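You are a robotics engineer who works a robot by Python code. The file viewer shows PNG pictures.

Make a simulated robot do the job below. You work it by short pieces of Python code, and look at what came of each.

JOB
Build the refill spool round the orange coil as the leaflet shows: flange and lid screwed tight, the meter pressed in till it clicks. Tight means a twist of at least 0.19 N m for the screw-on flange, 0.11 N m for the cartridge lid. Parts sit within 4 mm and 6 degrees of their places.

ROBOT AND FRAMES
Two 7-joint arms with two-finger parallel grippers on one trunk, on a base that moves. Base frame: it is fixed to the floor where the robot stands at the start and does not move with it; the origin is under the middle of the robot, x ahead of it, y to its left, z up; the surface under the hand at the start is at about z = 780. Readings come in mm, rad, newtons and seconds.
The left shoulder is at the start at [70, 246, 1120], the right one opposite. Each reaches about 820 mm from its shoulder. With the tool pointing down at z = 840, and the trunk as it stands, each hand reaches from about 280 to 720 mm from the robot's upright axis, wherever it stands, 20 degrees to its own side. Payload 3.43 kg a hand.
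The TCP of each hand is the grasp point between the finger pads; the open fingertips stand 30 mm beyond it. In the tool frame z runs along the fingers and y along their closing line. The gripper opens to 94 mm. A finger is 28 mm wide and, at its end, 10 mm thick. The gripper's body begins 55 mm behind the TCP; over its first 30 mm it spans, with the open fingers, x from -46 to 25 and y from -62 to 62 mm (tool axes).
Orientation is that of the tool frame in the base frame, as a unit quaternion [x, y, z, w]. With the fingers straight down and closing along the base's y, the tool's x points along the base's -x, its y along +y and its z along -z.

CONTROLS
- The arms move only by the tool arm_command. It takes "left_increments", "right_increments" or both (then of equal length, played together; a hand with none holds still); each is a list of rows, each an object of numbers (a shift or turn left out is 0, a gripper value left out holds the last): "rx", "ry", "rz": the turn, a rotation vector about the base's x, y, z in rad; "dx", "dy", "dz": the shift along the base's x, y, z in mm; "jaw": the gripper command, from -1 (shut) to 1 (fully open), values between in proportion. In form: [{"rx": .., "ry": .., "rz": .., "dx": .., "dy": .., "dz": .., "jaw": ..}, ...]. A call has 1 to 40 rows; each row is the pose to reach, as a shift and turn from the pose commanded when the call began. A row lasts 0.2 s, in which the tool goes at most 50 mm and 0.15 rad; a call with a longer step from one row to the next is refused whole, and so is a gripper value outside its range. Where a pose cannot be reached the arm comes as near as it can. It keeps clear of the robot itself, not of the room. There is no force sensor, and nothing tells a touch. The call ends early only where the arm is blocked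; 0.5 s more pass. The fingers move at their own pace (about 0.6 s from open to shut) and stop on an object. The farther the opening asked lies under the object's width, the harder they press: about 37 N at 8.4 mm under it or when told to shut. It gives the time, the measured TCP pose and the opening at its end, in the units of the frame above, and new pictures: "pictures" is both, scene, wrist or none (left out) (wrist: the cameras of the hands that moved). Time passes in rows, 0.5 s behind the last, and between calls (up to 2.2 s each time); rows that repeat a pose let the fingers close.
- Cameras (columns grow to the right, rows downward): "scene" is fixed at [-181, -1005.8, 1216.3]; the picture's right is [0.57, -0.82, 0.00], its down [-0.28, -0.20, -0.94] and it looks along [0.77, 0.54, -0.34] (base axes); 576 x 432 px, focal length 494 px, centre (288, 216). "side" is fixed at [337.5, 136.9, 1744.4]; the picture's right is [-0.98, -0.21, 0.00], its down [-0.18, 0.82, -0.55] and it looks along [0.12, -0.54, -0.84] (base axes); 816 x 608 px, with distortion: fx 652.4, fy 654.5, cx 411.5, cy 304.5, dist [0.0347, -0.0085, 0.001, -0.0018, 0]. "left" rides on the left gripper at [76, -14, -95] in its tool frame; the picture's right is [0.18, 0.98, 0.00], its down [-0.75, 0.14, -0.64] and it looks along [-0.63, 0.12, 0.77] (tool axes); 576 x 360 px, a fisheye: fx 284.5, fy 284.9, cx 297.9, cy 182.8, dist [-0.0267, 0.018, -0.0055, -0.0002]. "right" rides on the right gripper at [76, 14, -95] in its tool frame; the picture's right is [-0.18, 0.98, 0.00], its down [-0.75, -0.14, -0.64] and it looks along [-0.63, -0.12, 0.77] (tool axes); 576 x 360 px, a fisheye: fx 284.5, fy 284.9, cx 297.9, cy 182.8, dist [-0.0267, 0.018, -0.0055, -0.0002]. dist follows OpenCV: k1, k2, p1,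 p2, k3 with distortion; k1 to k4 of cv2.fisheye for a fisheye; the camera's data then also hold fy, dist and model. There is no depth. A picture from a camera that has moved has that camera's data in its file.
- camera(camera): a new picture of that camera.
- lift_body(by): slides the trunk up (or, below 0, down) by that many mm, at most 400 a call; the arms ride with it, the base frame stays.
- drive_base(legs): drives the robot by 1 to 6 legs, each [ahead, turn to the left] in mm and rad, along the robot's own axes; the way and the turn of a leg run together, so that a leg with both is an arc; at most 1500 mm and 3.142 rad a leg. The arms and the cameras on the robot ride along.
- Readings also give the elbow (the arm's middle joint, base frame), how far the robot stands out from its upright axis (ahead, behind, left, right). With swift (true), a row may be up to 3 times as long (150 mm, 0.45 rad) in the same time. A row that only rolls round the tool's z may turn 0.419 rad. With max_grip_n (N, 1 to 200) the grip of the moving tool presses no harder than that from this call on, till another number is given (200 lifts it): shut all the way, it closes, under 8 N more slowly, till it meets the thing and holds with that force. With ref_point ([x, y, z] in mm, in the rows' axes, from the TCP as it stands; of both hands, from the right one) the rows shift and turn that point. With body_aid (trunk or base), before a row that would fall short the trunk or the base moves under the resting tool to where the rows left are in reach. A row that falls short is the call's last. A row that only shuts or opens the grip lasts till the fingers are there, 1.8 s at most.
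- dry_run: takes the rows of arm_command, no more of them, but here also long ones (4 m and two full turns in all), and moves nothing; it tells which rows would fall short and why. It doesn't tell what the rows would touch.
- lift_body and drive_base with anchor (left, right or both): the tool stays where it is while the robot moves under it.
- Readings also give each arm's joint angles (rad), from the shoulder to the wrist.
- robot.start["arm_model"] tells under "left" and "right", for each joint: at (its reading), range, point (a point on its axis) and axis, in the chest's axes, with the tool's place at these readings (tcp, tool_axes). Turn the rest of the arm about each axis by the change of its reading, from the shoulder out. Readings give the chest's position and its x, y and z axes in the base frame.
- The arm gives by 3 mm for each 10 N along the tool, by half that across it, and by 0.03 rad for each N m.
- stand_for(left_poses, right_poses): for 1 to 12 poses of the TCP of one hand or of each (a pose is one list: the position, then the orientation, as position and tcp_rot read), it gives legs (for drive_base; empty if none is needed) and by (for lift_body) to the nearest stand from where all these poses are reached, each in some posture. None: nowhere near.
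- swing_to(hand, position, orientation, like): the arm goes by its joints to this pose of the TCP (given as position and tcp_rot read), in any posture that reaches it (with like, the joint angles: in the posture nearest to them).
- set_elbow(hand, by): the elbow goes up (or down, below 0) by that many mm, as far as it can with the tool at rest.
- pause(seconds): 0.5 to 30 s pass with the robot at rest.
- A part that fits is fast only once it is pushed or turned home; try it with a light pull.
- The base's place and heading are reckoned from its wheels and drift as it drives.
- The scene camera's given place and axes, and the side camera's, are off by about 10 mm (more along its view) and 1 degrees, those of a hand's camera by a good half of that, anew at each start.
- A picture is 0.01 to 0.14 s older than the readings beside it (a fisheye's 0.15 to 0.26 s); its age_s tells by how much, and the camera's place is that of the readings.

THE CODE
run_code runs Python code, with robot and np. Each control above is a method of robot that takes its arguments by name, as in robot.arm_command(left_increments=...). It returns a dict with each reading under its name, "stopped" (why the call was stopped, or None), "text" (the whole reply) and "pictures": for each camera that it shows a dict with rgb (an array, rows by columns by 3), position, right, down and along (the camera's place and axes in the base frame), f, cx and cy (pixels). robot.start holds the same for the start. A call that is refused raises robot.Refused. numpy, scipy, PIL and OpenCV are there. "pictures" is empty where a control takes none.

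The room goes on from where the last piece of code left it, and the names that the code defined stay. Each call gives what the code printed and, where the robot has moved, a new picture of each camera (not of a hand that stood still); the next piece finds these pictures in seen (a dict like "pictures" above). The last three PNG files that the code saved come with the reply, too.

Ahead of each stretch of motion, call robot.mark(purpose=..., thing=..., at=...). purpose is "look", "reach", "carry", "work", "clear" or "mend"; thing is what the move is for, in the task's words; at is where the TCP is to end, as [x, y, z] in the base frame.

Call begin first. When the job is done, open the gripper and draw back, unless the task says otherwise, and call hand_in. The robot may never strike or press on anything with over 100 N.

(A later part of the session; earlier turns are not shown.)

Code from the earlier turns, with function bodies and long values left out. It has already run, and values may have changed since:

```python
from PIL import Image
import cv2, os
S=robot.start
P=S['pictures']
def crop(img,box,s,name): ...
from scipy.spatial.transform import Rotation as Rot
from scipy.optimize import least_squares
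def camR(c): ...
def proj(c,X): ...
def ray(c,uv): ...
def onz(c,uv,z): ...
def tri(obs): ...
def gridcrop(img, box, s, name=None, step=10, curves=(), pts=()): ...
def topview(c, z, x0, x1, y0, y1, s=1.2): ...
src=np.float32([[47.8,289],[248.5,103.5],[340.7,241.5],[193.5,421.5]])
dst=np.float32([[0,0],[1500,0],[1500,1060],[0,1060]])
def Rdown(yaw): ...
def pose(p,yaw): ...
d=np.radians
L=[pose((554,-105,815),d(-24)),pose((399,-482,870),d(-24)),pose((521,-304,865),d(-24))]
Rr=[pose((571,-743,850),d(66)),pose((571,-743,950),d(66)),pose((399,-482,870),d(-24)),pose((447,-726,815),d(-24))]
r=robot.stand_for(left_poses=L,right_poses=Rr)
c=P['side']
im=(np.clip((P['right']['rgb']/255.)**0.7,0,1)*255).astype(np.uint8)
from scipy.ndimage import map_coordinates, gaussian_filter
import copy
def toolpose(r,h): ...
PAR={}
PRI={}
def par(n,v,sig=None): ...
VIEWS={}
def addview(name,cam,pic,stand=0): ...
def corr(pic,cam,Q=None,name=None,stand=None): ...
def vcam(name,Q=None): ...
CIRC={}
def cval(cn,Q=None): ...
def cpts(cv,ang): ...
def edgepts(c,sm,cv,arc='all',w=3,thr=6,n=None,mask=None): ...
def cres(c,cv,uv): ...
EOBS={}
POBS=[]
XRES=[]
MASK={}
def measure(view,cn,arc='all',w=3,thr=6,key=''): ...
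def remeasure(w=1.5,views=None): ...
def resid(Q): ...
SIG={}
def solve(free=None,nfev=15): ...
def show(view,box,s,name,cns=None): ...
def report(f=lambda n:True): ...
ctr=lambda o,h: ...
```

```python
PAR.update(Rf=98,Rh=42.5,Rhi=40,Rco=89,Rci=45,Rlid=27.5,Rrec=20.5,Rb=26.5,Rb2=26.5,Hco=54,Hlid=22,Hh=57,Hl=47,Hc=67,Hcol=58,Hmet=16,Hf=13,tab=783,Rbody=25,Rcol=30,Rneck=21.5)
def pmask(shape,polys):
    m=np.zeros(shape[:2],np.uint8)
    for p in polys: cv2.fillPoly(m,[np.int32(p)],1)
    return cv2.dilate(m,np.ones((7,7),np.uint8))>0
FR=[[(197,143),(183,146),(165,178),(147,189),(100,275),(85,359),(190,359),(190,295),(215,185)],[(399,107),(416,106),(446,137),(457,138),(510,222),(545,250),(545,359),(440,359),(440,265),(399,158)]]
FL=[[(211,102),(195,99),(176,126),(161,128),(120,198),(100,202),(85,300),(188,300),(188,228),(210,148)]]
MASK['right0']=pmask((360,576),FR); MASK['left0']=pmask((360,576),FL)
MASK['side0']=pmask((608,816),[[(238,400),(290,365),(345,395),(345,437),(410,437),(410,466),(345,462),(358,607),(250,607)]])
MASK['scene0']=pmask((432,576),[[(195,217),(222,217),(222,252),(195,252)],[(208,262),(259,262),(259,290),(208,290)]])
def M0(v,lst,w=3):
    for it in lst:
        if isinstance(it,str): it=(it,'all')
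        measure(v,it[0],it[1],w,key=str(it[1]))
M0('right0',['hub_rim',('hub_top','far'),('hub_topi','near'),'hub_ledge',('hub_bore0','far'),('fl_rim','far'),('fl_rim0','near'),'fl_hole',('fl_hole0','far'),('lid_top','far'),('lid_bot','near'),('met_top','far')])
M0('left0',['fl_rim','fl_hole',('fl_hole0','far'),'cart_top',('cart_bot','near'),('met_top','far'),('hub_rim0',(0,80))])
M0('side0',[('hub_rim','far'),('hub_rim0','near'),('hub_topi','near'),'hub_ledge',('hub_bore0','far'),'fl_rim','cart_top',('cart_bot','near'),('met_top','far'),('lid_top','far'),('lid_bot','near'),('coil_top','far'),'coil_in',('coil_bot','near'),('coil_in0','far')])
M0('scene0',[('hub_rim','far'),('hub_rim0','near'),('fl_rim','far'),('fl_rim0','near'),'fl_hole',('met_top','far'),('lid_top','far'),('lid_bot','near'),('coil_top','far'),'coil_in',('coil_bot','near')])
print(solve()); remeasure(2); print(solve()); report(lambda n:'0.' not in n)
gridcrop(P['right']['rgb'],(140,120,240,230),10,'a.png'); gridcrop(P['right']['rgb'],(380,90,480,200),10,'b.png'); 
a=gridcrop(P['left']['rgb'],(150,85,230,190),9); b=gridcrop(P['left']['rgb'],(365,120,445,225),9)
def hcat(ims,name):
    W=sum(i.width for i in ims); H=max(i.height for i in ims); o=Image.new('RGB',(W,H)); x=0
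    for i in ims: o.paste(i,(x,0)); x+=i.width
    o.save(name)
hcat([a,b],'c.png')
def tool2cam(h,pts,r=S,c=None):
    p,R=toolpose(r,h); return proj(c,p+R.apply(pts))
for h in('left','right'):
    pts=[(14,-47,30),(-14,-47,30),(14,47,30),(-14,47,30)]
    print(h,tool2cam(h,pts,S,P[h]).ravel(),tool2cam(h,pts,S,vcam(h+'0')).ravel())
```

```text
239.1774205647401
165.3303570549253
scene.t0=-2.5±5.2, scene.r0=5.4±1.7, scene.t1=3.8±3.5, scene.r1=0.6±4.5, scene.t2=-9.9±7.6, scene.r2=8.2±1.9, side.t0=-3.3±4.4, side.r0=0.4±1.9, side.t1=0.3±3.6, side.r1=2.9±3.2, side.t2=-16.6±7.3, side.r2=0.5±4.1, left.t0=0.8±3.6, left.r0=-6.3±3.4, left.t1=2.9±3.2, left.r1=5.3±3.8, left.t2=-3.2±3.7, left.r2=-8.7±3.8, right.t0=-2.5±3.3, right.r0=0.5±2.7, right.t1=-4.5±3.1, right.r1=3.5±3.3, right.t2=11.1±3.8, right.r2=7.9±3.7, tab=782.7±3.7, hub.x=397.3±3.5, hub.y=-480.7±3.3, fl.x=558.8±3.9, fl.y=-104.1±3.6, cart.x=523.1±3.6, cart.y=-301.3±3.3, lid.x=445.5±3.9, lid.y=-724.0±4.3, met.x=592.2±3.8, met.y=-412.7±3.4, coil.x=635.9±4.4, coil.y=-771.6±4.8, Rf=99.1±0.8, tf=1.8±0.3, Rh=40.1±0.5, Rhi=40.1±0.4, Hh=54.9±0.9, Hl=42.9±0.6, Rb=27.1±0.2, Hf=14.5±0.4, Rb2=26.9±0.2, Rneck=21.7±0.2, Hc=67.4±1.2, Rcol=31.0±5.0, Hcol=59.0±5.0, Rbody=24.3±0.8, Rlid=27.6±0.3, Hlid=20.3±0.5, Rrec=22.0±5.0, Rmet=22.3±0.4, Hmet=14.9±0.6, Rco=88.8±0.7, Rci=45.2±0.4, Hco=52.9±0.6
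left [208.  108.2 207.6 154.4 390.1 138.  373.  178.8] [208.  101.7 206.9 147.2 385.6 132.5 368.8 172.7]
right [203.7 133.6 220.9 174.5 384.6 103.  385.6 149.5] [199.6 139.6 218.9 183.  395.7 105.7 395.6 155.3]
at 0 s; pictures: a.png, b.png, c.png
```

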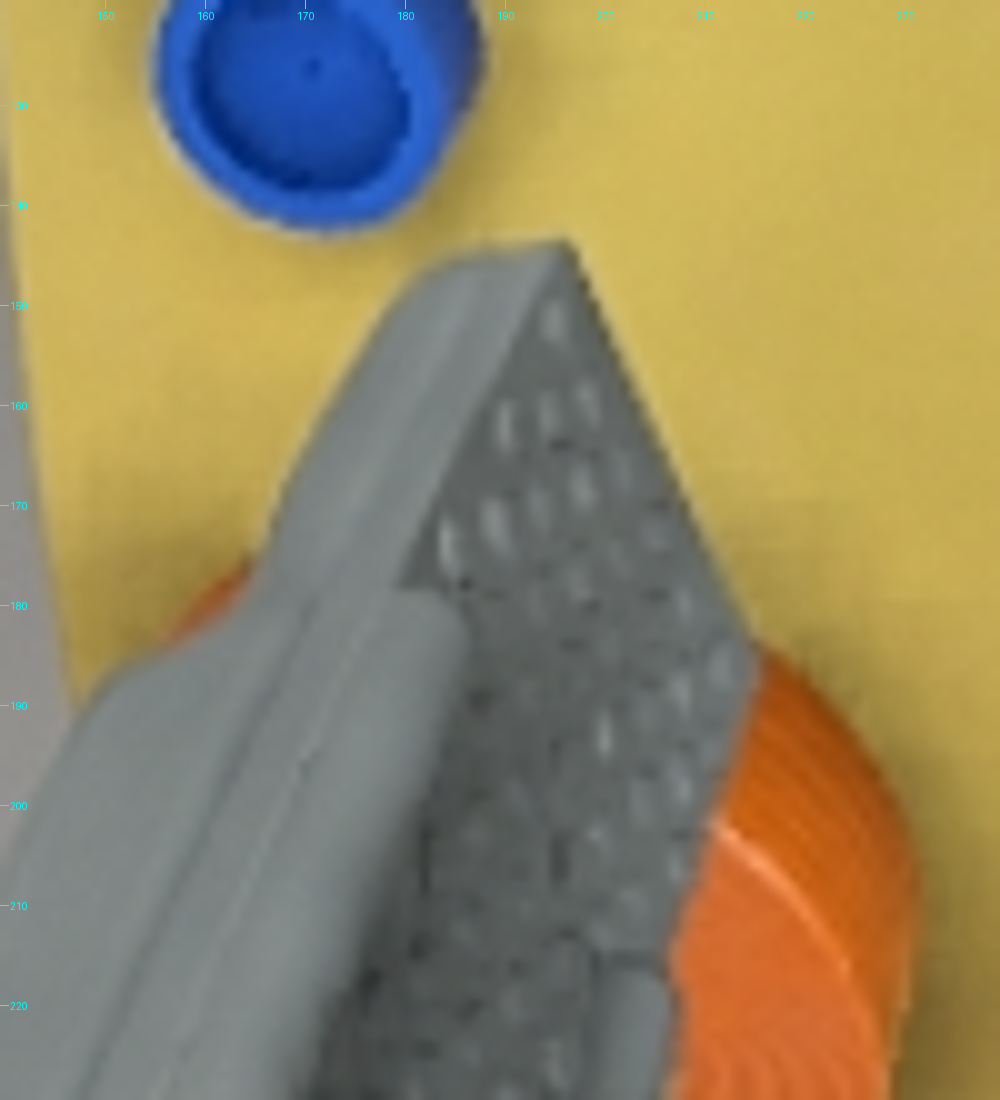

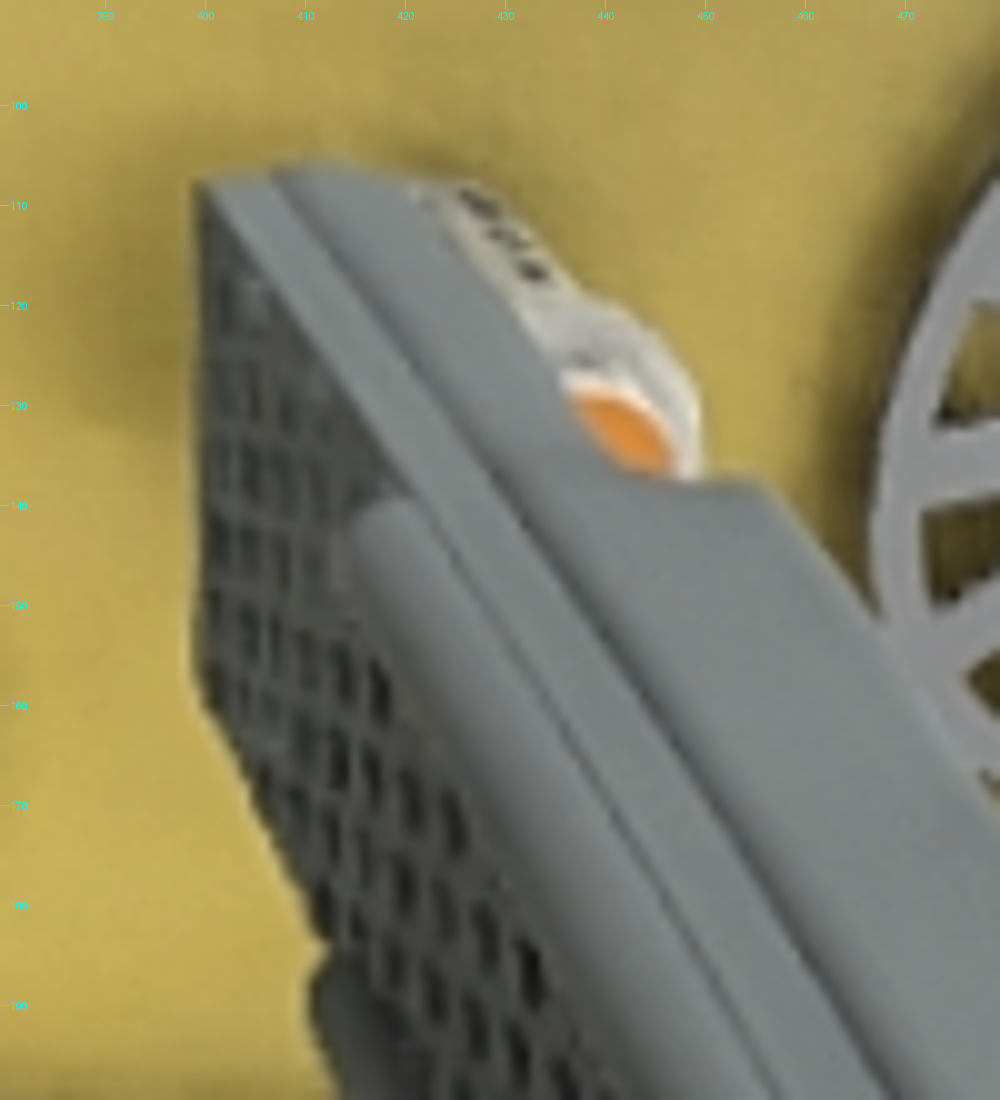

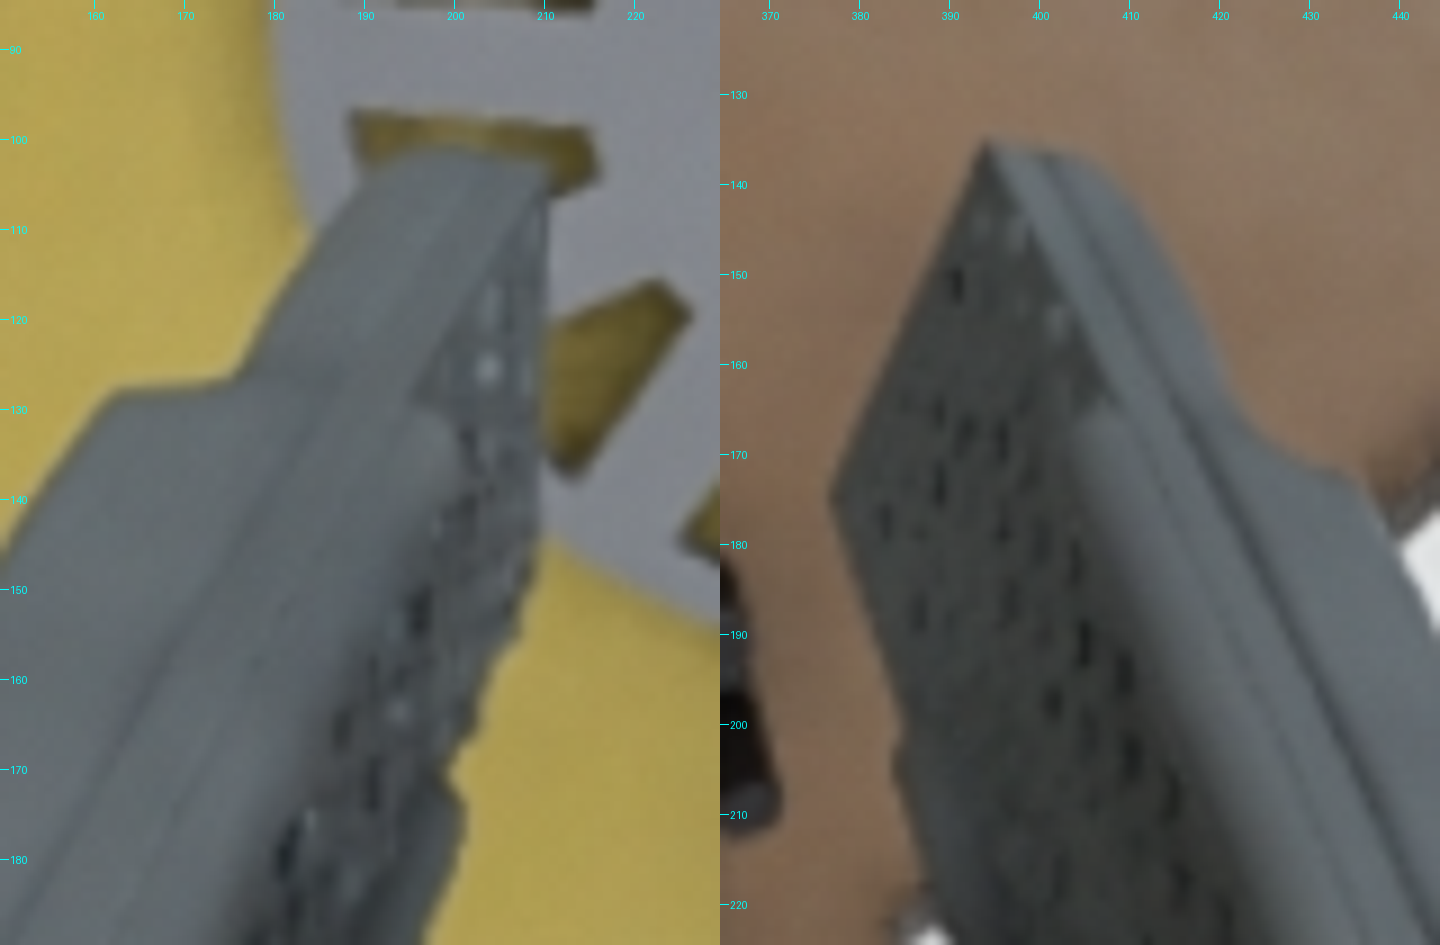

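```python
def nomcam(h):
    s=1 if h=='right' else -1
    c=dict(P[h]); c['position']=np.array([76.3,13.7*s,-95.1]); c['right']=np.array([-.1825*s,.9832,0]); c['down']=np.array([-.7542,-.141*s,-.6413]); c['along']=np.array([-.6307,-.1159*s,.7673]); return c
par('fa',14,.7); par('fb',0,1); par('fc',0,.7)
FOBS=[('right',1,-1,94,(196.0,143.2),.6),('right',-1,-1,94,(215.5,185),1.2),('right',1,1,94,(398.8,107.3),.6),('right',-1,1,94,(399,158),1.2),
('left',1,-1,94,(210.5,102.3),.7),('left',-1,-1,94,(209,148),1.5),('left',1,1,94,(394,135),.6),('left',-1,1,94,(376.3,174.5),.7)]
def fres(Q,cams):
    cs={h:corr(nomcam(h),h,Q) for h in('left','right')}
    return np.concatenate([(proj(cs[h],[sx*Q['fa'],sy*(op/2+Q['fb']),30+Q['fc']])[0]-uv)/sg for h,sx,sy,op,uv,sg in FOBS])
XRES[:]=[fres]
del EOBS[('right0','hub_top','far')]
print(solve()); remeasure(1.5); print(solve()); report(lambda n:'0.' not in n); print(fres(PAR,None))
show('scene0',(170,205,300,335),9,'a.png',list(CIRC));  show('right0',(230,0,390,185),7,'c.png',list(CIRC)); show('left0',(50,10,340,170),5,'b.png',list(CIRC))
```

```text
161.59008628211544
131.37693949681716
scene.t0=-4.9±2.4, scene.r0=4.6±1.6, scene.t1=3.3±2.3, scene.r1=2.0±2.3, scene.t2=-1.9±2.6, scene.r2=8.8±1.2, side.t0=-4.0±2.5, side.r0=1.6±1.8, side.t1=1.9±2.2, side.r1=3.7±2.2, side.t2=-6.2±2.1, side.r2=1.6±2.0, left.t0=-1.7±0.5, left.r0=-7.6±3.2, left.t1=0.4±0.7, left.r1=2.2±2.5, left.t2=-0.4±2.2, left.r2=-9.0±1.8, right.t0=-0.7±0.3, right.r0=2.0±2.5, right.t1=-4.6±0.6, right.r1=1.4±1.8, right.t2=14.1±2.0, right.r2=8.5±1.8, tab=783.4±2.3, hub.x=397.7±1.4, hub.y=-479.9±0.6, fl.x=558.1±1.6, fl.y=-107.3±0.6, cart.x=522.7±1.5, cart.y=-302.9±0.8, lid.x=445.2±1.6, lid.y=-721.2±1.2, met.x=590.7±1.6, met.y=-413.0±0.7, coil.x=633.8±1.9, coil.y=-768.7±1.5, Rf=98.0±0.3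, tf=1.9±0.3, Rh=44.5±5.0, Rhi=39.9±0.3, Hh=54.9±0.8, Hl=42.5±0.5, Rb=26.9±0.1, Hf=14.4±0.4, Rb2=26.6±0.1, Rneck=21.5±0.2, Hc=65.8±1.0, Rcol=31.0±5.0, Hcol=59.0±5.0, Rbody=24.7±0.7, Rlid=27.4±0.2, Hlid=20.2±0.4, Rrec=22.0±5.0, Rmet=22.1±0.4, Hmet=14.8±0.5, Rco=88.0±0.4, Rci=44.8±0.3, Hco=52.4±0.4, fa=13.8±0.3, fb=0.7±0.7, fc=-0.1±0.7
[-0.4 -0.7 -0.   0.8  0.6  0.8 -0.3 -0.4  0.3  0.2  0.3 -0.  -0.5 -0.4  0.  -0. ]
at 0 s; pictures: a.png, c.png, b.png
```

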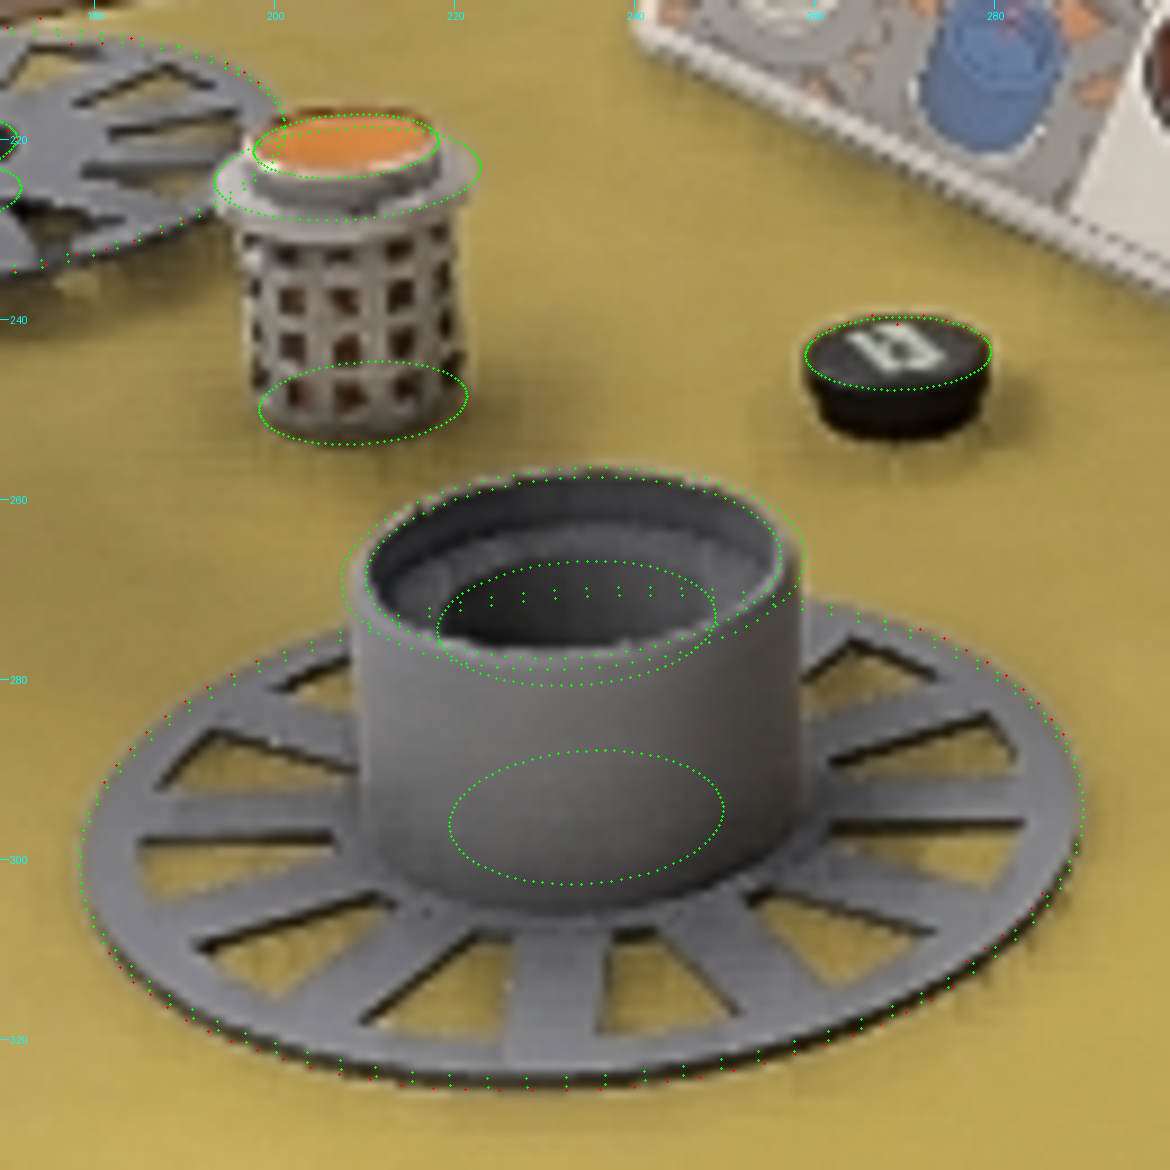

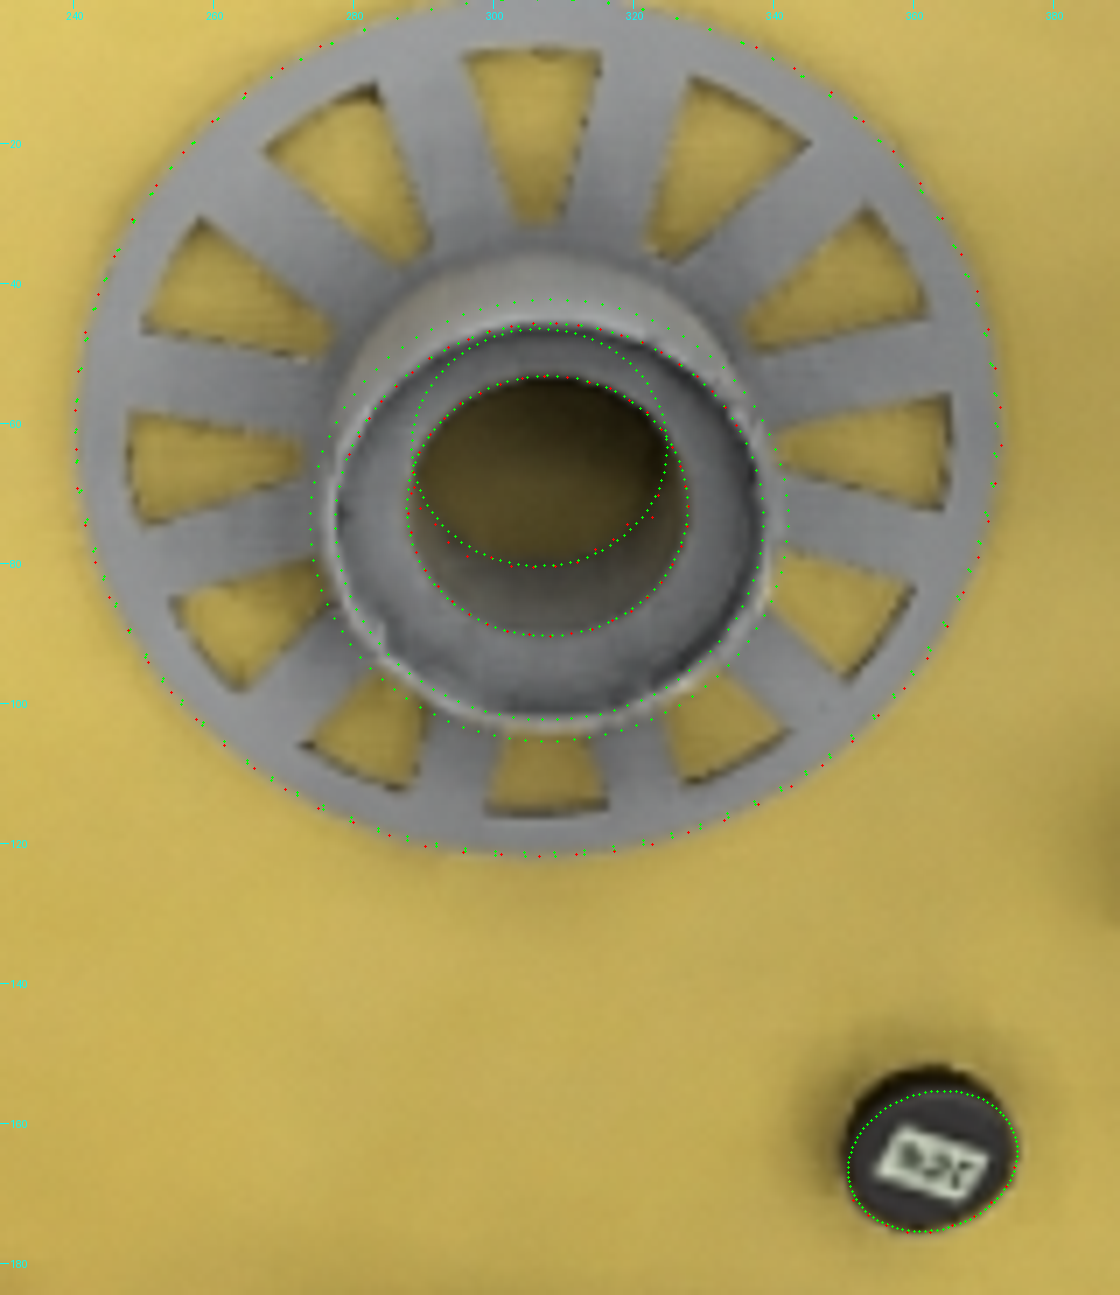

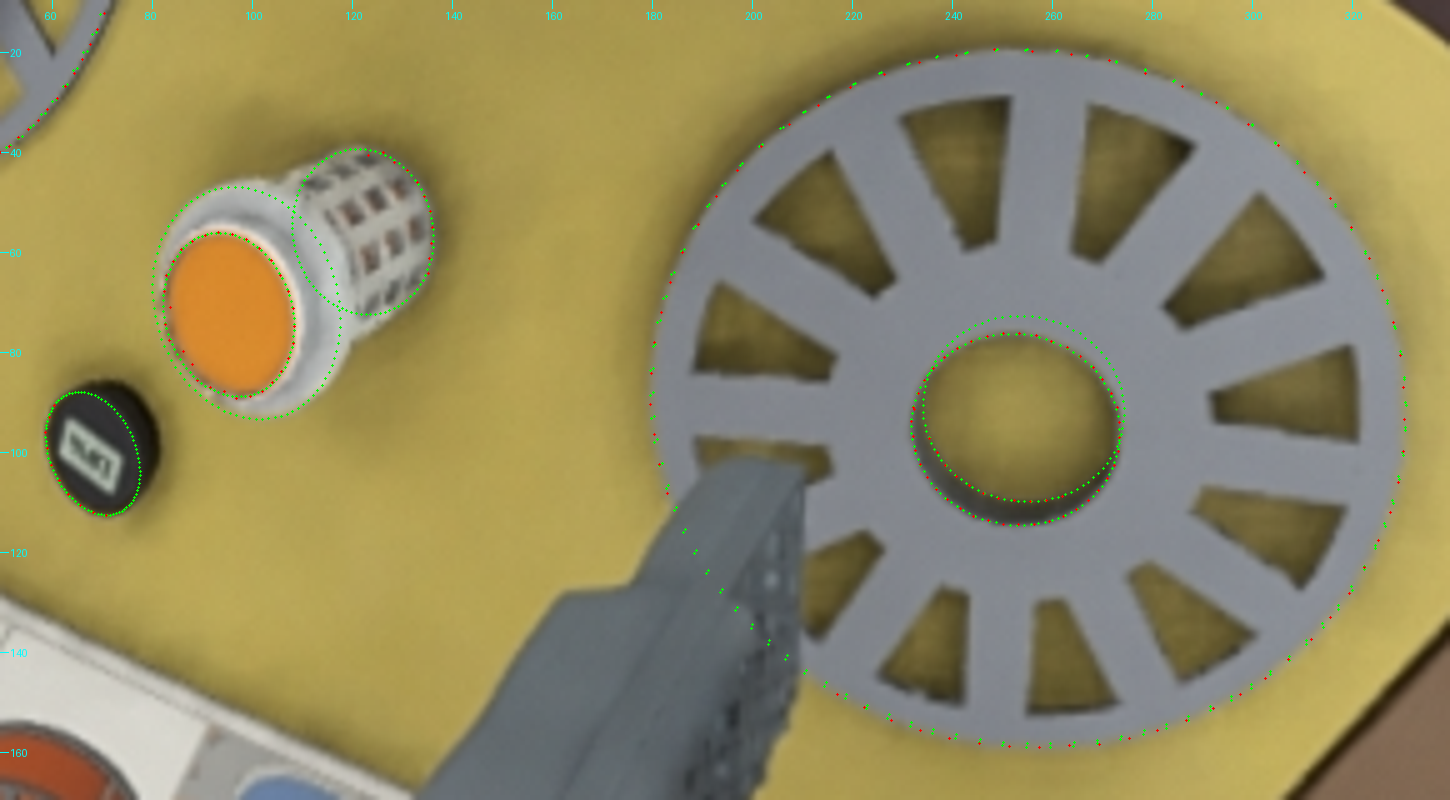

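```python
AM=S['arm_model']
def fk(h,q):
    m=AM[h]; R=np.eye(3); t=np.zeros(3); pts=[]; axs=[]
    for i in range(7):
        a=np.array(m['axis'][i]); a=a/np.linalg.norm(a); p=np.array(m['point'][i]); pts.append(R@p+t); axs.append(R@a)
        Ri=Rot.from_rotvec(a*(q[i]-m['at'][i])).as_matrix(); t=t+R@(p-Ri@p); R=R@Ri
    return R@np.array(m['tcp'])+t, R@np.array(m['tool_axes']).T, np.array(pts), np.array(axs)
def rows_abs(p0,R0,poses):
    out=[]
    for ps in poses:
        p,R=ps[0],ps[1]; d=np.array(p)-p0; rv=(R*R0.inv()).as_rotvec()
        row=dict(dx=float(d[0]),dy=float(d[1]),dz=float(d[2]),rx=float(rv[0]),ry=float(rv[1]),rz=float(rv[2]))
        if len(ps)>2 and ps[2] is not None: row['jaw']=float(ps[2])
        out.append(row)
    return out
hd=d(-23); u0,w0=185,-195
ta=d(-23.7); base=u0*np.array([np.cos(ta),np.sin(ta)])+w0*np.array([-np.sin(ta),np.cos(ta)]); print(base,np.degrees(np.arctan2(base[1],base[0])),np.hypot(*base))
def rf(o): return Rot.from_euler('z',-hd).apply([PAR[o+'.x']-base[0],PAR[o+'.y']-base[1],0])
for o in('hub','coil','lid','cart','met','fl'): print(o,rf(o))
Z=lambda z:np.array([0,0,z])
p0,R0=toolpose(S,'right'); g=np.array([-66,0,0])
seq=[(rf('coil')+g+Z(980),Rdown(d(90))),(rf('coil')+g+Z(850),Rdown(d(90))),(rf('coil')+g+Z(925),Rdown(d(90))),(rf('hub')+g+Z(925),Rdown(d(90))),(rf('hub')+g+Z(870),Rdown(d(90))),(rf('hub')+g+Z(930),Rdown(d(90))),(rf('lid')+Z(900),Rdown(d(90))),(rf('lid')+Z(816),Rdown(d(90))),(rf('hub')+Z(900),Rdown(d(120)))]
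r=robot.dry_run(right_increments=rows_abs(p0,R0,seq)); print(r)
```

```text
[  91.  -252.9] -70.20743575877498 268.79360111431225
hub [371.  -89.1   0. ]
coil [ 701.2 -262.7    0. ]
lid [ 509.  -292.7    0. ]
cart [416.9 122.7   0. ]
met [522.5  47.9   0. ]
fl [373.  316.6   0. ]
{'stopped': None, 'text': "right hand would fall short: row 4, 5, 6, 7 (row 4: the arm would meet the robot's body; short by 183.0 mm and 0.0 rad; another posture of the arm reaches the last pose; with body_aid the robot looks for a place from which the rows are in reach)", 'right hand would fall short': "row 4, 5, 6, 7 (row 4: the arm would meet the robot's body; short by 183.0 mm and 0.0 rad; another posture of the arm reaches the last pose; with body_aid the robot looks for a place from which the rows are in reach)", 'pictures': {}}
at 0 s; pictures: scene, side
```

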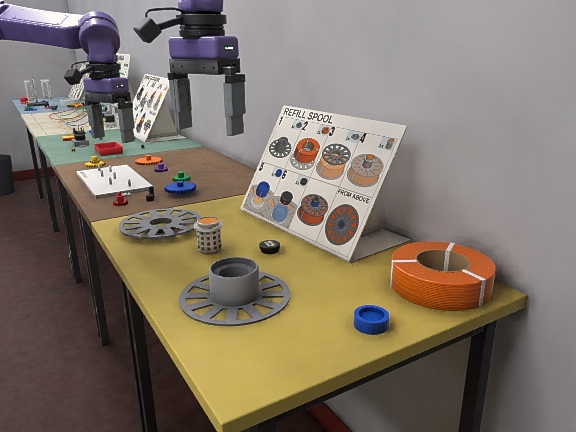

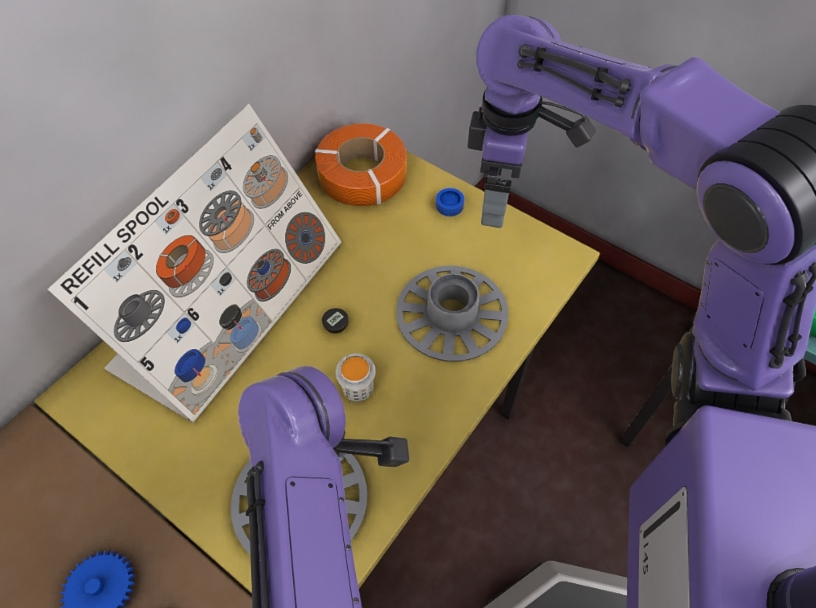

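```python
from scipy.interpolate import PchipInterpolator
np.set_printoptions(precision=2,suppress=True,linewidth=170)
def ik_follow(h,q,poses,chest=(0.5,0,1119.1),head=0.):
    q=np.array(q,float); out=[]; Rc=Rot.from_euler('z',-head)
    for ps in poses:
        pt=Rc.apply(np.array(ps[0])-chest); Rt=(Rc*ps[1]).as_matrix()
        for it in range(30):
            p,R,pts,axs=fk(h,q); e=np.r_[(pt-p)/300,Rot.from_matrix(Rt@R.T).as_rotvec()]
            J=np.vstack([np.cross(axs,p-pts).T/300,axs.T]); q+=J.T@np.linalg.solve(J@J.T+1e-4*np.eye(6),e)*.7
            rg=np.array(AM[h]['range']); q=np.clip(q,rg[:,0],rg[:,1])
        out.append(np.r_[q,np.linalg.norm(pt-p)])
    return np.array(out)
def spline(wps,vmax=40,wmax=.135,n=None,ramp=2.5):
    # wps rows: x,y,z,yaw,jaw ; returns rows sampled with an eased pace
    W=np.array(wps,float); ds=np.maximum(np.maximum(np.linalg.norm(np.diff(W[:,:3],axis=0),axis=1)/vmax,np.abs(np.diff(W[:,3]))/wmax),1e-3)
    s=np.r_[0,np.cumsum(ds)]; f=PchipInterpolator(s,W); sd=np.linspace(0,s[-1],800); D=f(sd)
    e=np.r_[0,np.cumsum(np.maximum(np.maximum(np.linalg.norm(np.diff(D[:,:3],axis=0),axis=1)/vmax,np.abs(np.diff(D[:,3]))/wmax),1e-9))]
    def prof(n):
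        t=np.arange(n)+.5; return np.minimum(1,np.minimum(t,n-t)/ramp)
    if n is None:
        n=1
        while prof(n).sum()<e[-1]: n+=1
    v=prof(n); return f(np.interp(np.cumsum(v)/v.sum()*e[-1],e,sd))
def toposes(A): return [(a[:3],Rdown(a[3]),float(np.clip(a[4],-1,1))) for a in A]
W=lambda p,z,yaw,jaw=1:[p[0],p[1],z,d(yaw),jaw]
cg=rf('coil')+g; hb=rf('hub')
A=spline([W((350,-487),1114,0),W(cg,980,90),W(cg,850,90),W(cg,925,90),W(hb+g,925,90),W(hb+g,870,90),W(hb+g,930,90),W(rf('lid'),900,90),W(rf('lid'),816,90),W(hb,900,120)])
q=ik_follow('right',S['right_joint angles'],toposes(A)); print(np.c_[A[:,:3],np.degrees(A[:,3]),q][::4])
for yl in(180,):
  fl=rf('fl')
  A=spline([W((487,-61),1034,0),W(fl,980,yl),W(fl,816,yl),W(fl,900,yl),W(hb,900,yl+40),W(hb,870,yl+40)])
  q=ik_follow('left',S['left_joint angles'],toposes(A)); print(np.c_[A[:,:3],np.degrees(A[:,3]),q][::4])
```

```text
[[ 354.8  -483.23 1113.98    1.51    2.96   -0.09   -0.81    1.9     0.61   -1.41   -0.5     0.  ]
 [ 441.18 -415.3  1108.     28.77    2.88   -0.07   -0.54    1.76    0.61   -1.42   -0.68    0.  ]
 [ 537.15 -339.82 1084.18   59.06    2.67   -0.03   -0.29    1.49    0.57   -1.44   -0.92    0.  ]
 [ 629.06 -267.55 1010.01   88.06    2.3    -0.02   -0.1     1.09    0.51   -1.44   -1.21    0.  ]
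 [ 635.19 -262.73  854.69   90.      2.     -0.03   -0.11    1.05    0.44   -1.12   -1.36    0.  ]
 [ 567.07 -226.91  925.     90.      2.38   -0.12   -0.06    1.5     0.45   -1.03   -1.37    0.  ]
 [ 428.44 -154.01  925.     90.      2.75   -0.26    0.16    2.08    0.49   -0.75   -1.36    0.  ]
 [ 305.    -89.09  907.85   90.      2.97   -0.28    0.56    2.41    0.47   -0.54   -1.13    1.86]
 [ 346.61 -130.63  927.7    90.      2.92   -0.17    0.37    2.35    0.3    -0.62   -1.14    0.  ]
 [ 457.2  -241.01  917.08   90.      2.64    0.      0.02    2.01    0.17   -0.74   -1.35    0.  ]
 [ 508.99 -292.7   820.07   90.      2.26    0.11   -0.05    1.72    0.11   -0.63   -1.47    0.  ]
 [ 426.17 -170.51  851.76  108.      2.51   -0.1     0.18    2.07    0.06   -0.5    -1.49    0.  ]
 [ 371.    -89.09  900.    120.      2.73   -0.18    0.45    2.19    0.1    -0.59   -1.42    0.  ]]
[[ 486.02  -57.77 1034.      1.54    2.08    0.06    1.24    1.35    1.61    1.72   -2.49    0.  ]
 [ 468.45    0.44 1033.71   29.29    2.13    0.27    1.22    1.59    1.6     1.69   -1.96    0.  ]
 [ 448.93   65.11 1032.58   60.12    2.19    0.5     1.18    1.82    1.58    1.67   -1.43    0.  ]
 [ 429.41  129.78 1030.13   90.95    2.27    0.72    1.11    1.99    1.54    1.69   -0.95    0.  ]
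 [ 409.89  194.45 1025.41  121.78    2.35    0.95    1.02    2.13    1.46    1.75   -0.52    0.  ]
 [ 390.36  259.12 1015.83  152.61    2.45    1.2     0.91    2.22    1.31    1.87   -0.16    0.  ]
 [ 373.02  316.57  966.    180.      2.47    1.48    0.78    2.3     1.06    1.95    0.15    0.  ]
 [ 373.02  316.57  825.43  180.      2.16    1.38    0.61    2.24    1.      1.43    0.42    0.  ]
 [ 372.6   231.67  900.    188.37    2.2     1.14    0.81    2.33    1.19    1.52    0.78    0.  ]
 [ 371.8    72.23  900.    204.09    1.96    0.58    1.12    2.16    1.32    1.43    1.49    0.  ]
 [ 371.01  -87.21  900.    219.81    1.83    0.05    1.27    1.74    1.36    1.49    1.87    0.  ]]
at 0 s; pictures: none, as the robot has not moved
```

```python
CMD={'left':np.array([487.4,-60.7,1033.6,0,1.]),'right':np.array([350.2,-486.2,1114.4,0,1.])}
LOG=[]
def mkrows(h,A):
    c=CMD[h]; return [dict(dx=float(a[0]-c[0]),dy=float(a[1]-c[1]),dz=float(a[2]-c[2]),rz=float(a[3]-c[3]),jaw=float(np.clip(a[4],-1,1))) for a in A]
def pad(A,n): A=np.array(A); return np.vstack([A]+[A[-1:]]*(n-len(A)))
def err(h,r):
    p,R=toolpose(r,h); e=(R*Rdown(CMD[h][3]).inv()).as_rotvec()
    s=f"{h}: cmd {CMD[h][:3]} yaw {np.degrees(CMD[h][3]):.1f} | dp {p-CMD[h][:3]} drot(mrad) {e*1000} open {r[h+'_opening']} q {r[h+'_joint angles']}"
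    if h in r['pictures']:
        p,R=picpose(r['pictures'][h],h); s+=f"\n    by camera data: dp {p-CMD[h][:3]} drot {(R*Rdown(CMD[h][3]).inv()).as_rotvec()*1000}"
    return s
def picpose(pic,h):
    n=nomcam(h); R=Rot.from_matrix(camR(pic).T@camR(n)); return np.array(pic['position'])-R.apply(n['position']),R
def go(left=None,right=None,dry=False,pictures='both',**kw):
    global last
    n=max(len(a) for a in(left,right) if a is not None); As={h:pad(a,n) for h,a in(('left',left),('right',right)) if a is not None}
    args={h+'_increments':mkrows(h,a) for h,a in As.items()}
    if dry: r=robot.dry_run(**args); print('dry',n,'rows:',r['text']); return r
    r=robot.arm_command(pictures=pictures,**args,**kw); last=r
    for h,a in As.items(): CMD[h]=a[-1].copy()
    print('t',r['clock'],'rows',n,'stopped',r['stopped'],'chest',r['chest position'])
    for h in As: print(err(h,r))
    LOG.append((r,copy.deepcopy(CMD))); return r
ty=lambda yaw:np.array([-np.sin(yaw),np.cos(yaw),0])
Lr=rf('fl')-60.4*ty(d(200))
AL=spline([CMD['left'],W(Lr,985,200)]); AR=spline([CMD['right'],W(cg+[-10,0,0],985,90)],n=len(AL)-6)
r=go(AL,AR,dry=True)
# also the later path of the right hand with the left one aside
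seqR=[W(cg,985,90),W(cg,850,90),W(cg,925,90),W(hb+g,925,90),W(hb+g,870,90),W(hb+g,930,90),W(rf('lid'),900,90),W(rf('lid'),816,90),W(hb,900,180)]
r=go([W(Lr,985,170),W(Lr,985,200)],seqR,dry=True)
seqL=[W(Lr,985,170),W(Lr,985,200),W(Lr,816,200),W(Lr,905,200)]+[W(hb-60.4*ty(d(a)),905 if a==270 else 862,a) for a in range(270,-61,-30)]
r=go(seqL,[W(rf('lid'),950,90)],dry=True)
```

```text
dry 29 rows: every row is in reach
dry 9 rows: every row is in reach
dry 16 rows: every row is in reach
at 0 s; pictures: scene, side
```

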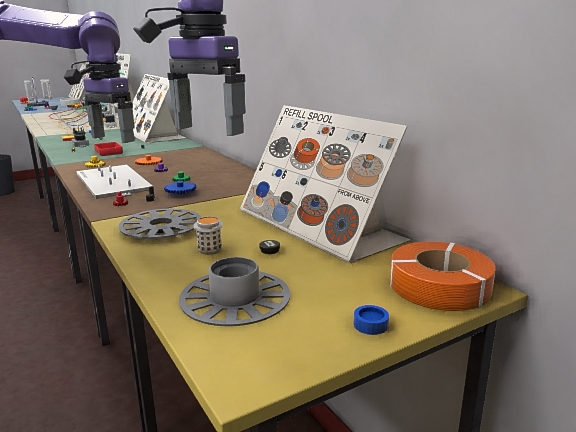

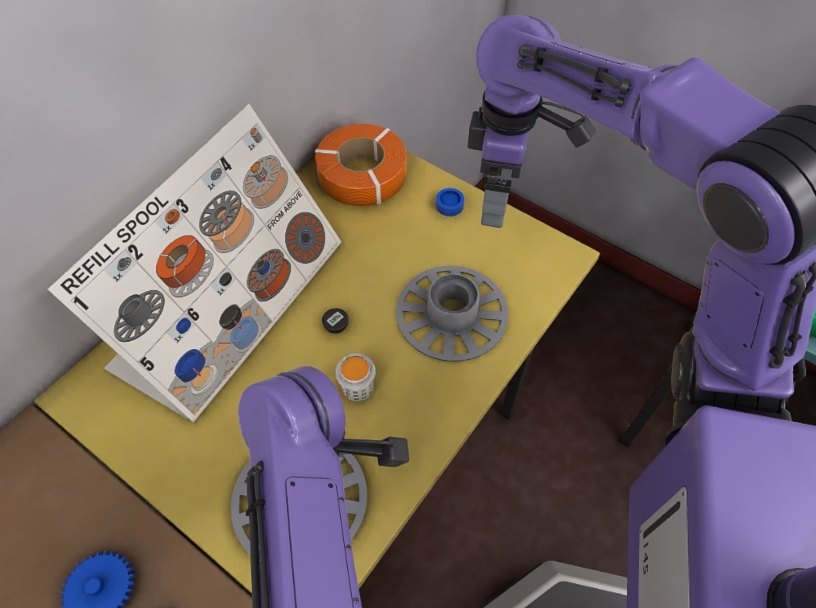

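```python
robot.mark(purpose='reach',thing='orange coil',at=[570,-750,985])
r1=go(AL,AR)
print(r1['text'])
```

```text
t 6.3 rows 29 stopped None chest [0.5, 0.4, 1118.9]
left: cmd [352.37 373.32 985.  ] yaw 200.0 | dp [ 0.03 -0.92  0.8 ] drot(mrad) [-6.26  0.93 -1.34] open 94.1 q [2.525, 1.735, 0.853, 2.288, 0.777, 2.313, 0.112]
    by camera data: dp [-0.3   0.2  -1.03] drot [-5.21  2.42  0.17]
right: cmd [ 625.19 -262.73  985.  ] yaw 90.0 | dp [1.31 0.03 0.  ] drot(mrad) [-0.   -2.83 -2.83] open 94.0 q [2.276, -0.08, -0.166, 1.14, 0.579, -1.36, -1.312]
    by camera data: dp [-0.1  -0.07  0.32] drot [-0.56 -4.64 -3.31]
clock: 6.3
left_position: [352.4, 372.4, 985.8]
left_tcp_rot: [0.985, 0.173, -0.001, 0.003]
left_opening: 94.1
left_joint angles: [2.525, 1.735, 0.853, 2.288, 0.777, 2.313, 0.112]
left_elbow: [71.6, 535.3, 1087.3]
right_position: [626.5, -262.7, 985.0]
right_tcp_rot: [-0.706, 0.708, -0.001, 0.001]
right_opening: 94.0
right_joint angles: [2.276, -0.08, -0.166, 1.14, 0.579, -1.36, -1.312]
right_elbow: [308.1, -228.2, 1286.7]
left joints allow a turn about the tool's z of: [3.142, -2.967]
right joints allow a turn about the tool's z of: [4.014, -2.443]
trunk travel left (down, up): [-700.0, 140.0]
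robot x, y, heading: [-1.7, 0.2, -0.003]
stands out: [687.0, 272.0, 606.0, 367.0]
chest position: [0.5, 0.4, 1118.9]
chest axes: [[1.0, 0.0, -0.0001], [0.0, 1.0, -0.0001], [0.0001, 0.0001, 1.0]]
at 6 s; pictures: scene, right, left, side
```

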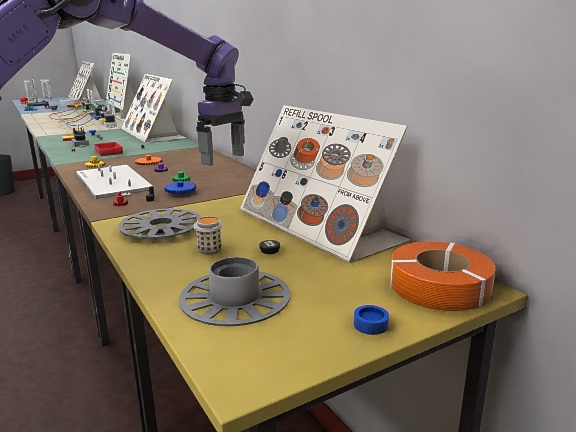

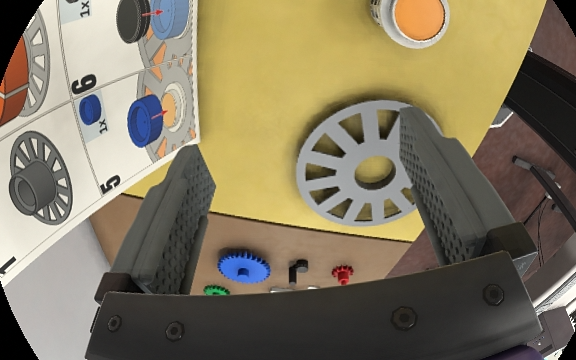

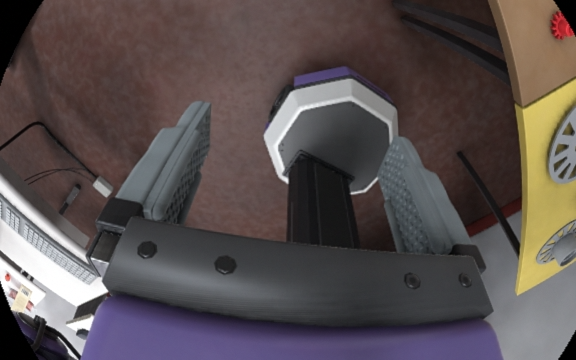

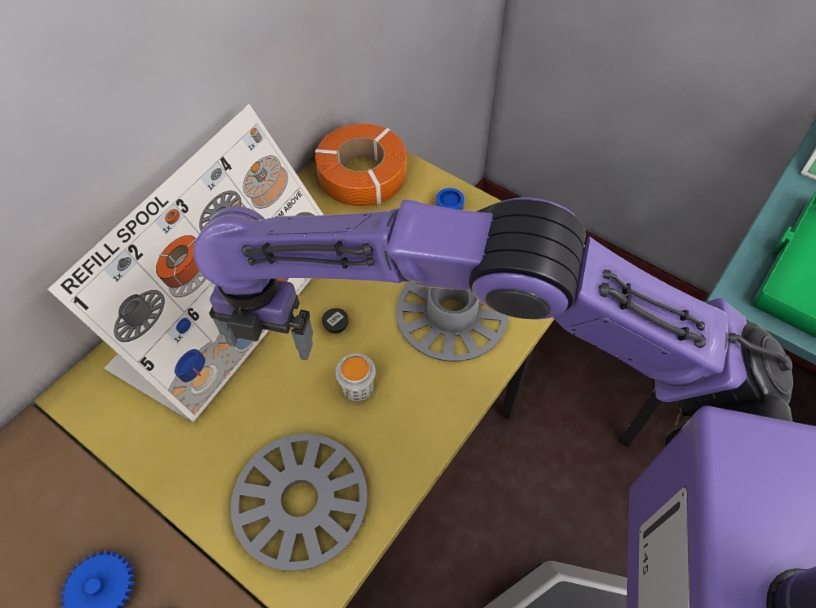

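```python
sd=corr(seen['side'],'side')
def uw(X): X=np.atleast_2d(X); return np.c_[X[:,0]*np.cos(ta)+X[:,1]*np.sin(ta),-X[:,0]*np.sin(ta)+X[:,1]*np.cos(ta)]
print('teal corner',uw(onz(sd,[(707,300),(815,122)],783)))
print('green base',uw(onz(sd,[(754,303)],783)), 'top if 60/150', uw(onz(sd,[(763,292),(813,197)],843)), uw(onz(sd,[(763,292),(813,197)],933)))
def simlegs(legs,n=20):
    x,y,th=-1.7,.2,-.003; tr=[]
    for a,t in legs:
        for i in range(n):
            th+=t/n/2; x+=a/n*np.cos(th); y+=a/n*np.sin(th); th+=t/n/2; tr.append((x,y,th))
    return np.array(tr)
f=lambda v:simlegs([[40,v[0]],[v[1],0],[40,hd+.003-v[0]]])[-1,:2]-base
v=least_squares(f,[-1.3,200]).x; legs=[[40.,round(float(v[0]),3)],[round(float(v[1]),1),0.],[40.,round(float(hd+.003-v[0]),3)]]; print(legs)
tr=simlegs(legs)
hand=np.array([[x+625*np.cos(t)+263*np.sin(t),y+625*np.sin(t)-263*np.cos(t)] for x,y,t in tr]); print(np.c_[uw(hand),uw(tr)][::5].round())
addview('right1','right',r1['pictures']['right']); addview('side1','side',r1['pictures']['side']); MASK['right1']=MASK['right0']
M0('side1',['fl_rim','fl_hole',('fl_hole0','far')],2)
M0('right1',['fl_rim','fl_hole',('fl_hole0','far'),'cart_top'],3)
show('right1',(280,0,480,240),5,'a.png',list(CIRC))
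gridcrop(seen['side']['rgb'],(690,100,816,380),4,'b.png')
```

```text
teal corner [[  202.49  -563.02]
 [  191.58 -1134.3 ]]
green base [[ 133.4  -605.02]] top if 60/150 [[ 136.53 -581.06]
 [ 135.59 -842.56]] [[ 148.24 -496.74]
 [ 147.4  -732.25]]
[[40.0, -1.371], [203.8, 0.0], [40.0, 0.972]]
[[ 677.  -38.    0.    0.]
 [ 635. -261.   10.    2.]
 [ 520. -458.   20.    0.]
 [ 345. -604.   29.   -5.]
 [ 183. -682.   40.  -19.]
 [ 212. -724.   69.  -61.]
 [ 241. -765.   98. -102.]
 [ 270. -807.  127. -144.]
 [ 327. -834.  152. -179.]
 [ 486. -780.  159. -186.]
 [ 628. -689.  167. -191.]
 [ 744. -567.  177. -194.]]
Traceback (most recent call last):
  File "code13", line 16, in <module>
    addview('right1','right',r1['pictures']['right']); addview('side1','side',r1['pictures']['side']); MASK['right1']=MASK['right0']
                                                                              ~~~~~~~~~~~~~~^^^^^^^^
KeyError: 'side'
at 6 s; pictures: none, as the robot has not moved
```

```python
addview('side1','side',seen['side']); MASK['right1']=MASK['right0']
M0('side1',['fl_rim','fl_hole',('fl_hole0','far')],2)
M0('right1',['fl_rim','fl_hole',('fl_hole0','far'),'cart_top'],3)
print(solve()); remeasure(1.5); print(solve()); report(lambda n:'0.' not in n and '1.' not in n)
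robot.mark(purpose='reach',thing='orange coil',at=[564,-739,985])
r2=robot.drive_base(legs=legs); print(r2['text'])
```

```text
162.2798966857161
150.15952113248625
scene.t0=-3.5±2.3, scene.r0=3.9±1.5, scene.t1=3.9±1.9, scene.r1=2.0±2.2, scene.t2=-3.3±2.3, scene.r2=8.7±1.2, side.t0=-3.6±2.3, side.r0=3.7±1.6, side.t1=4.5±1.9, side.r1=2.3±2.1, side.t2=-5.0±1.7, side.r2=2.1±1.9, left.t0=-1.8±0.4, left.r0=-7.5±2.8, left.t1=0.2±0.6, left.r1=2.4±2.3, left.t2=1.4±1.3, left.r2=-10.0±1.8, right.t0=-0.6±0.3, right.r0=-0.9±2.1, right.t1=-5.1±0.6, right.r1=0.6±1.6, right.t2=15.5±1.2, right.r2=7.9±1.7, tab=781.5±1.3, hub.x=399.0±0.7, hub.y=-480.5±0.4, fl.x=559.3±0.5, fl.y=-107.5±0.5, cart.x=523.3±0.5, cart.y=-301.6±0.5, lid.x=446.7±1.1, lid.y=-722.5±0.9, met.x=592.2±0.7, met.y=-413.5±0.6, coil.x=635.7±1.2, coil.y=-770.2±1.2, Rf=98.1±0.2, tf=2.0±0.3, Rh=44.5±5.0, Rhi=40.0±0.3, Hh=54.9±0.8, Hl=42.5±0.5, Rb=26.9±0.1, Hf=14.4±0.3, Rb2=26.7±0.1, Rneck=21.6±0.1, Hc=68.4±0.5, Rcol=31.0±5.0, Hcol=59.0±5.0, Rbody=23.0±0.3, Rlid=27.4±0.2, Hlid=20.2±0.4, Rrec=22.0±5.0, Rmet=22.1±0.4, Hmet=15.0±0.5, Rco=88.1±0.3, Rci=45.0±0.2, Hco=52.7±0.4, fa=13.6±0.2, fb=0.1±0.4, fc=-0.2±0.7
clock: 14.0
left_position: [568.5, -33.4, 985.5]
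left_tcp_rot: [1.0, -0.008, 0.0, 0.001]
left_opening: 94.1
left_joint angles: [2.525, 1.733, 0.852, 2.288, 0.775, 2.313, 0.12]
left_elbow: [365.9, 221.7, 1087.9]
right_position: [591.6, -724.3, 985.7]
right_tcp_rot: [-0.565, 0.825, 0.0, 0.001]
right_opening: 94.0
right_joint angles: [2.274, -0.077, -0.162, 1.136, 0.576, -1.361, -1.316]
right_elbow: [312.7, -578.0, 1282.7]
trunk travel left (down, up): [-700.0, 140.0]
robot x, y, heading: [102.3, -249.6, -0.374]
stands out: [688.0, 272.0, 606.0, 367.0]
chest position: [104.9, -253.4, 1119.2]
chest axes: [[0.9317, -0.3633, -0.0001], [0.3633, 0.9317, 0.0], [0.0001, 0.0, 1.0]]
at 14 s; pictures: scene, right, left, side
```

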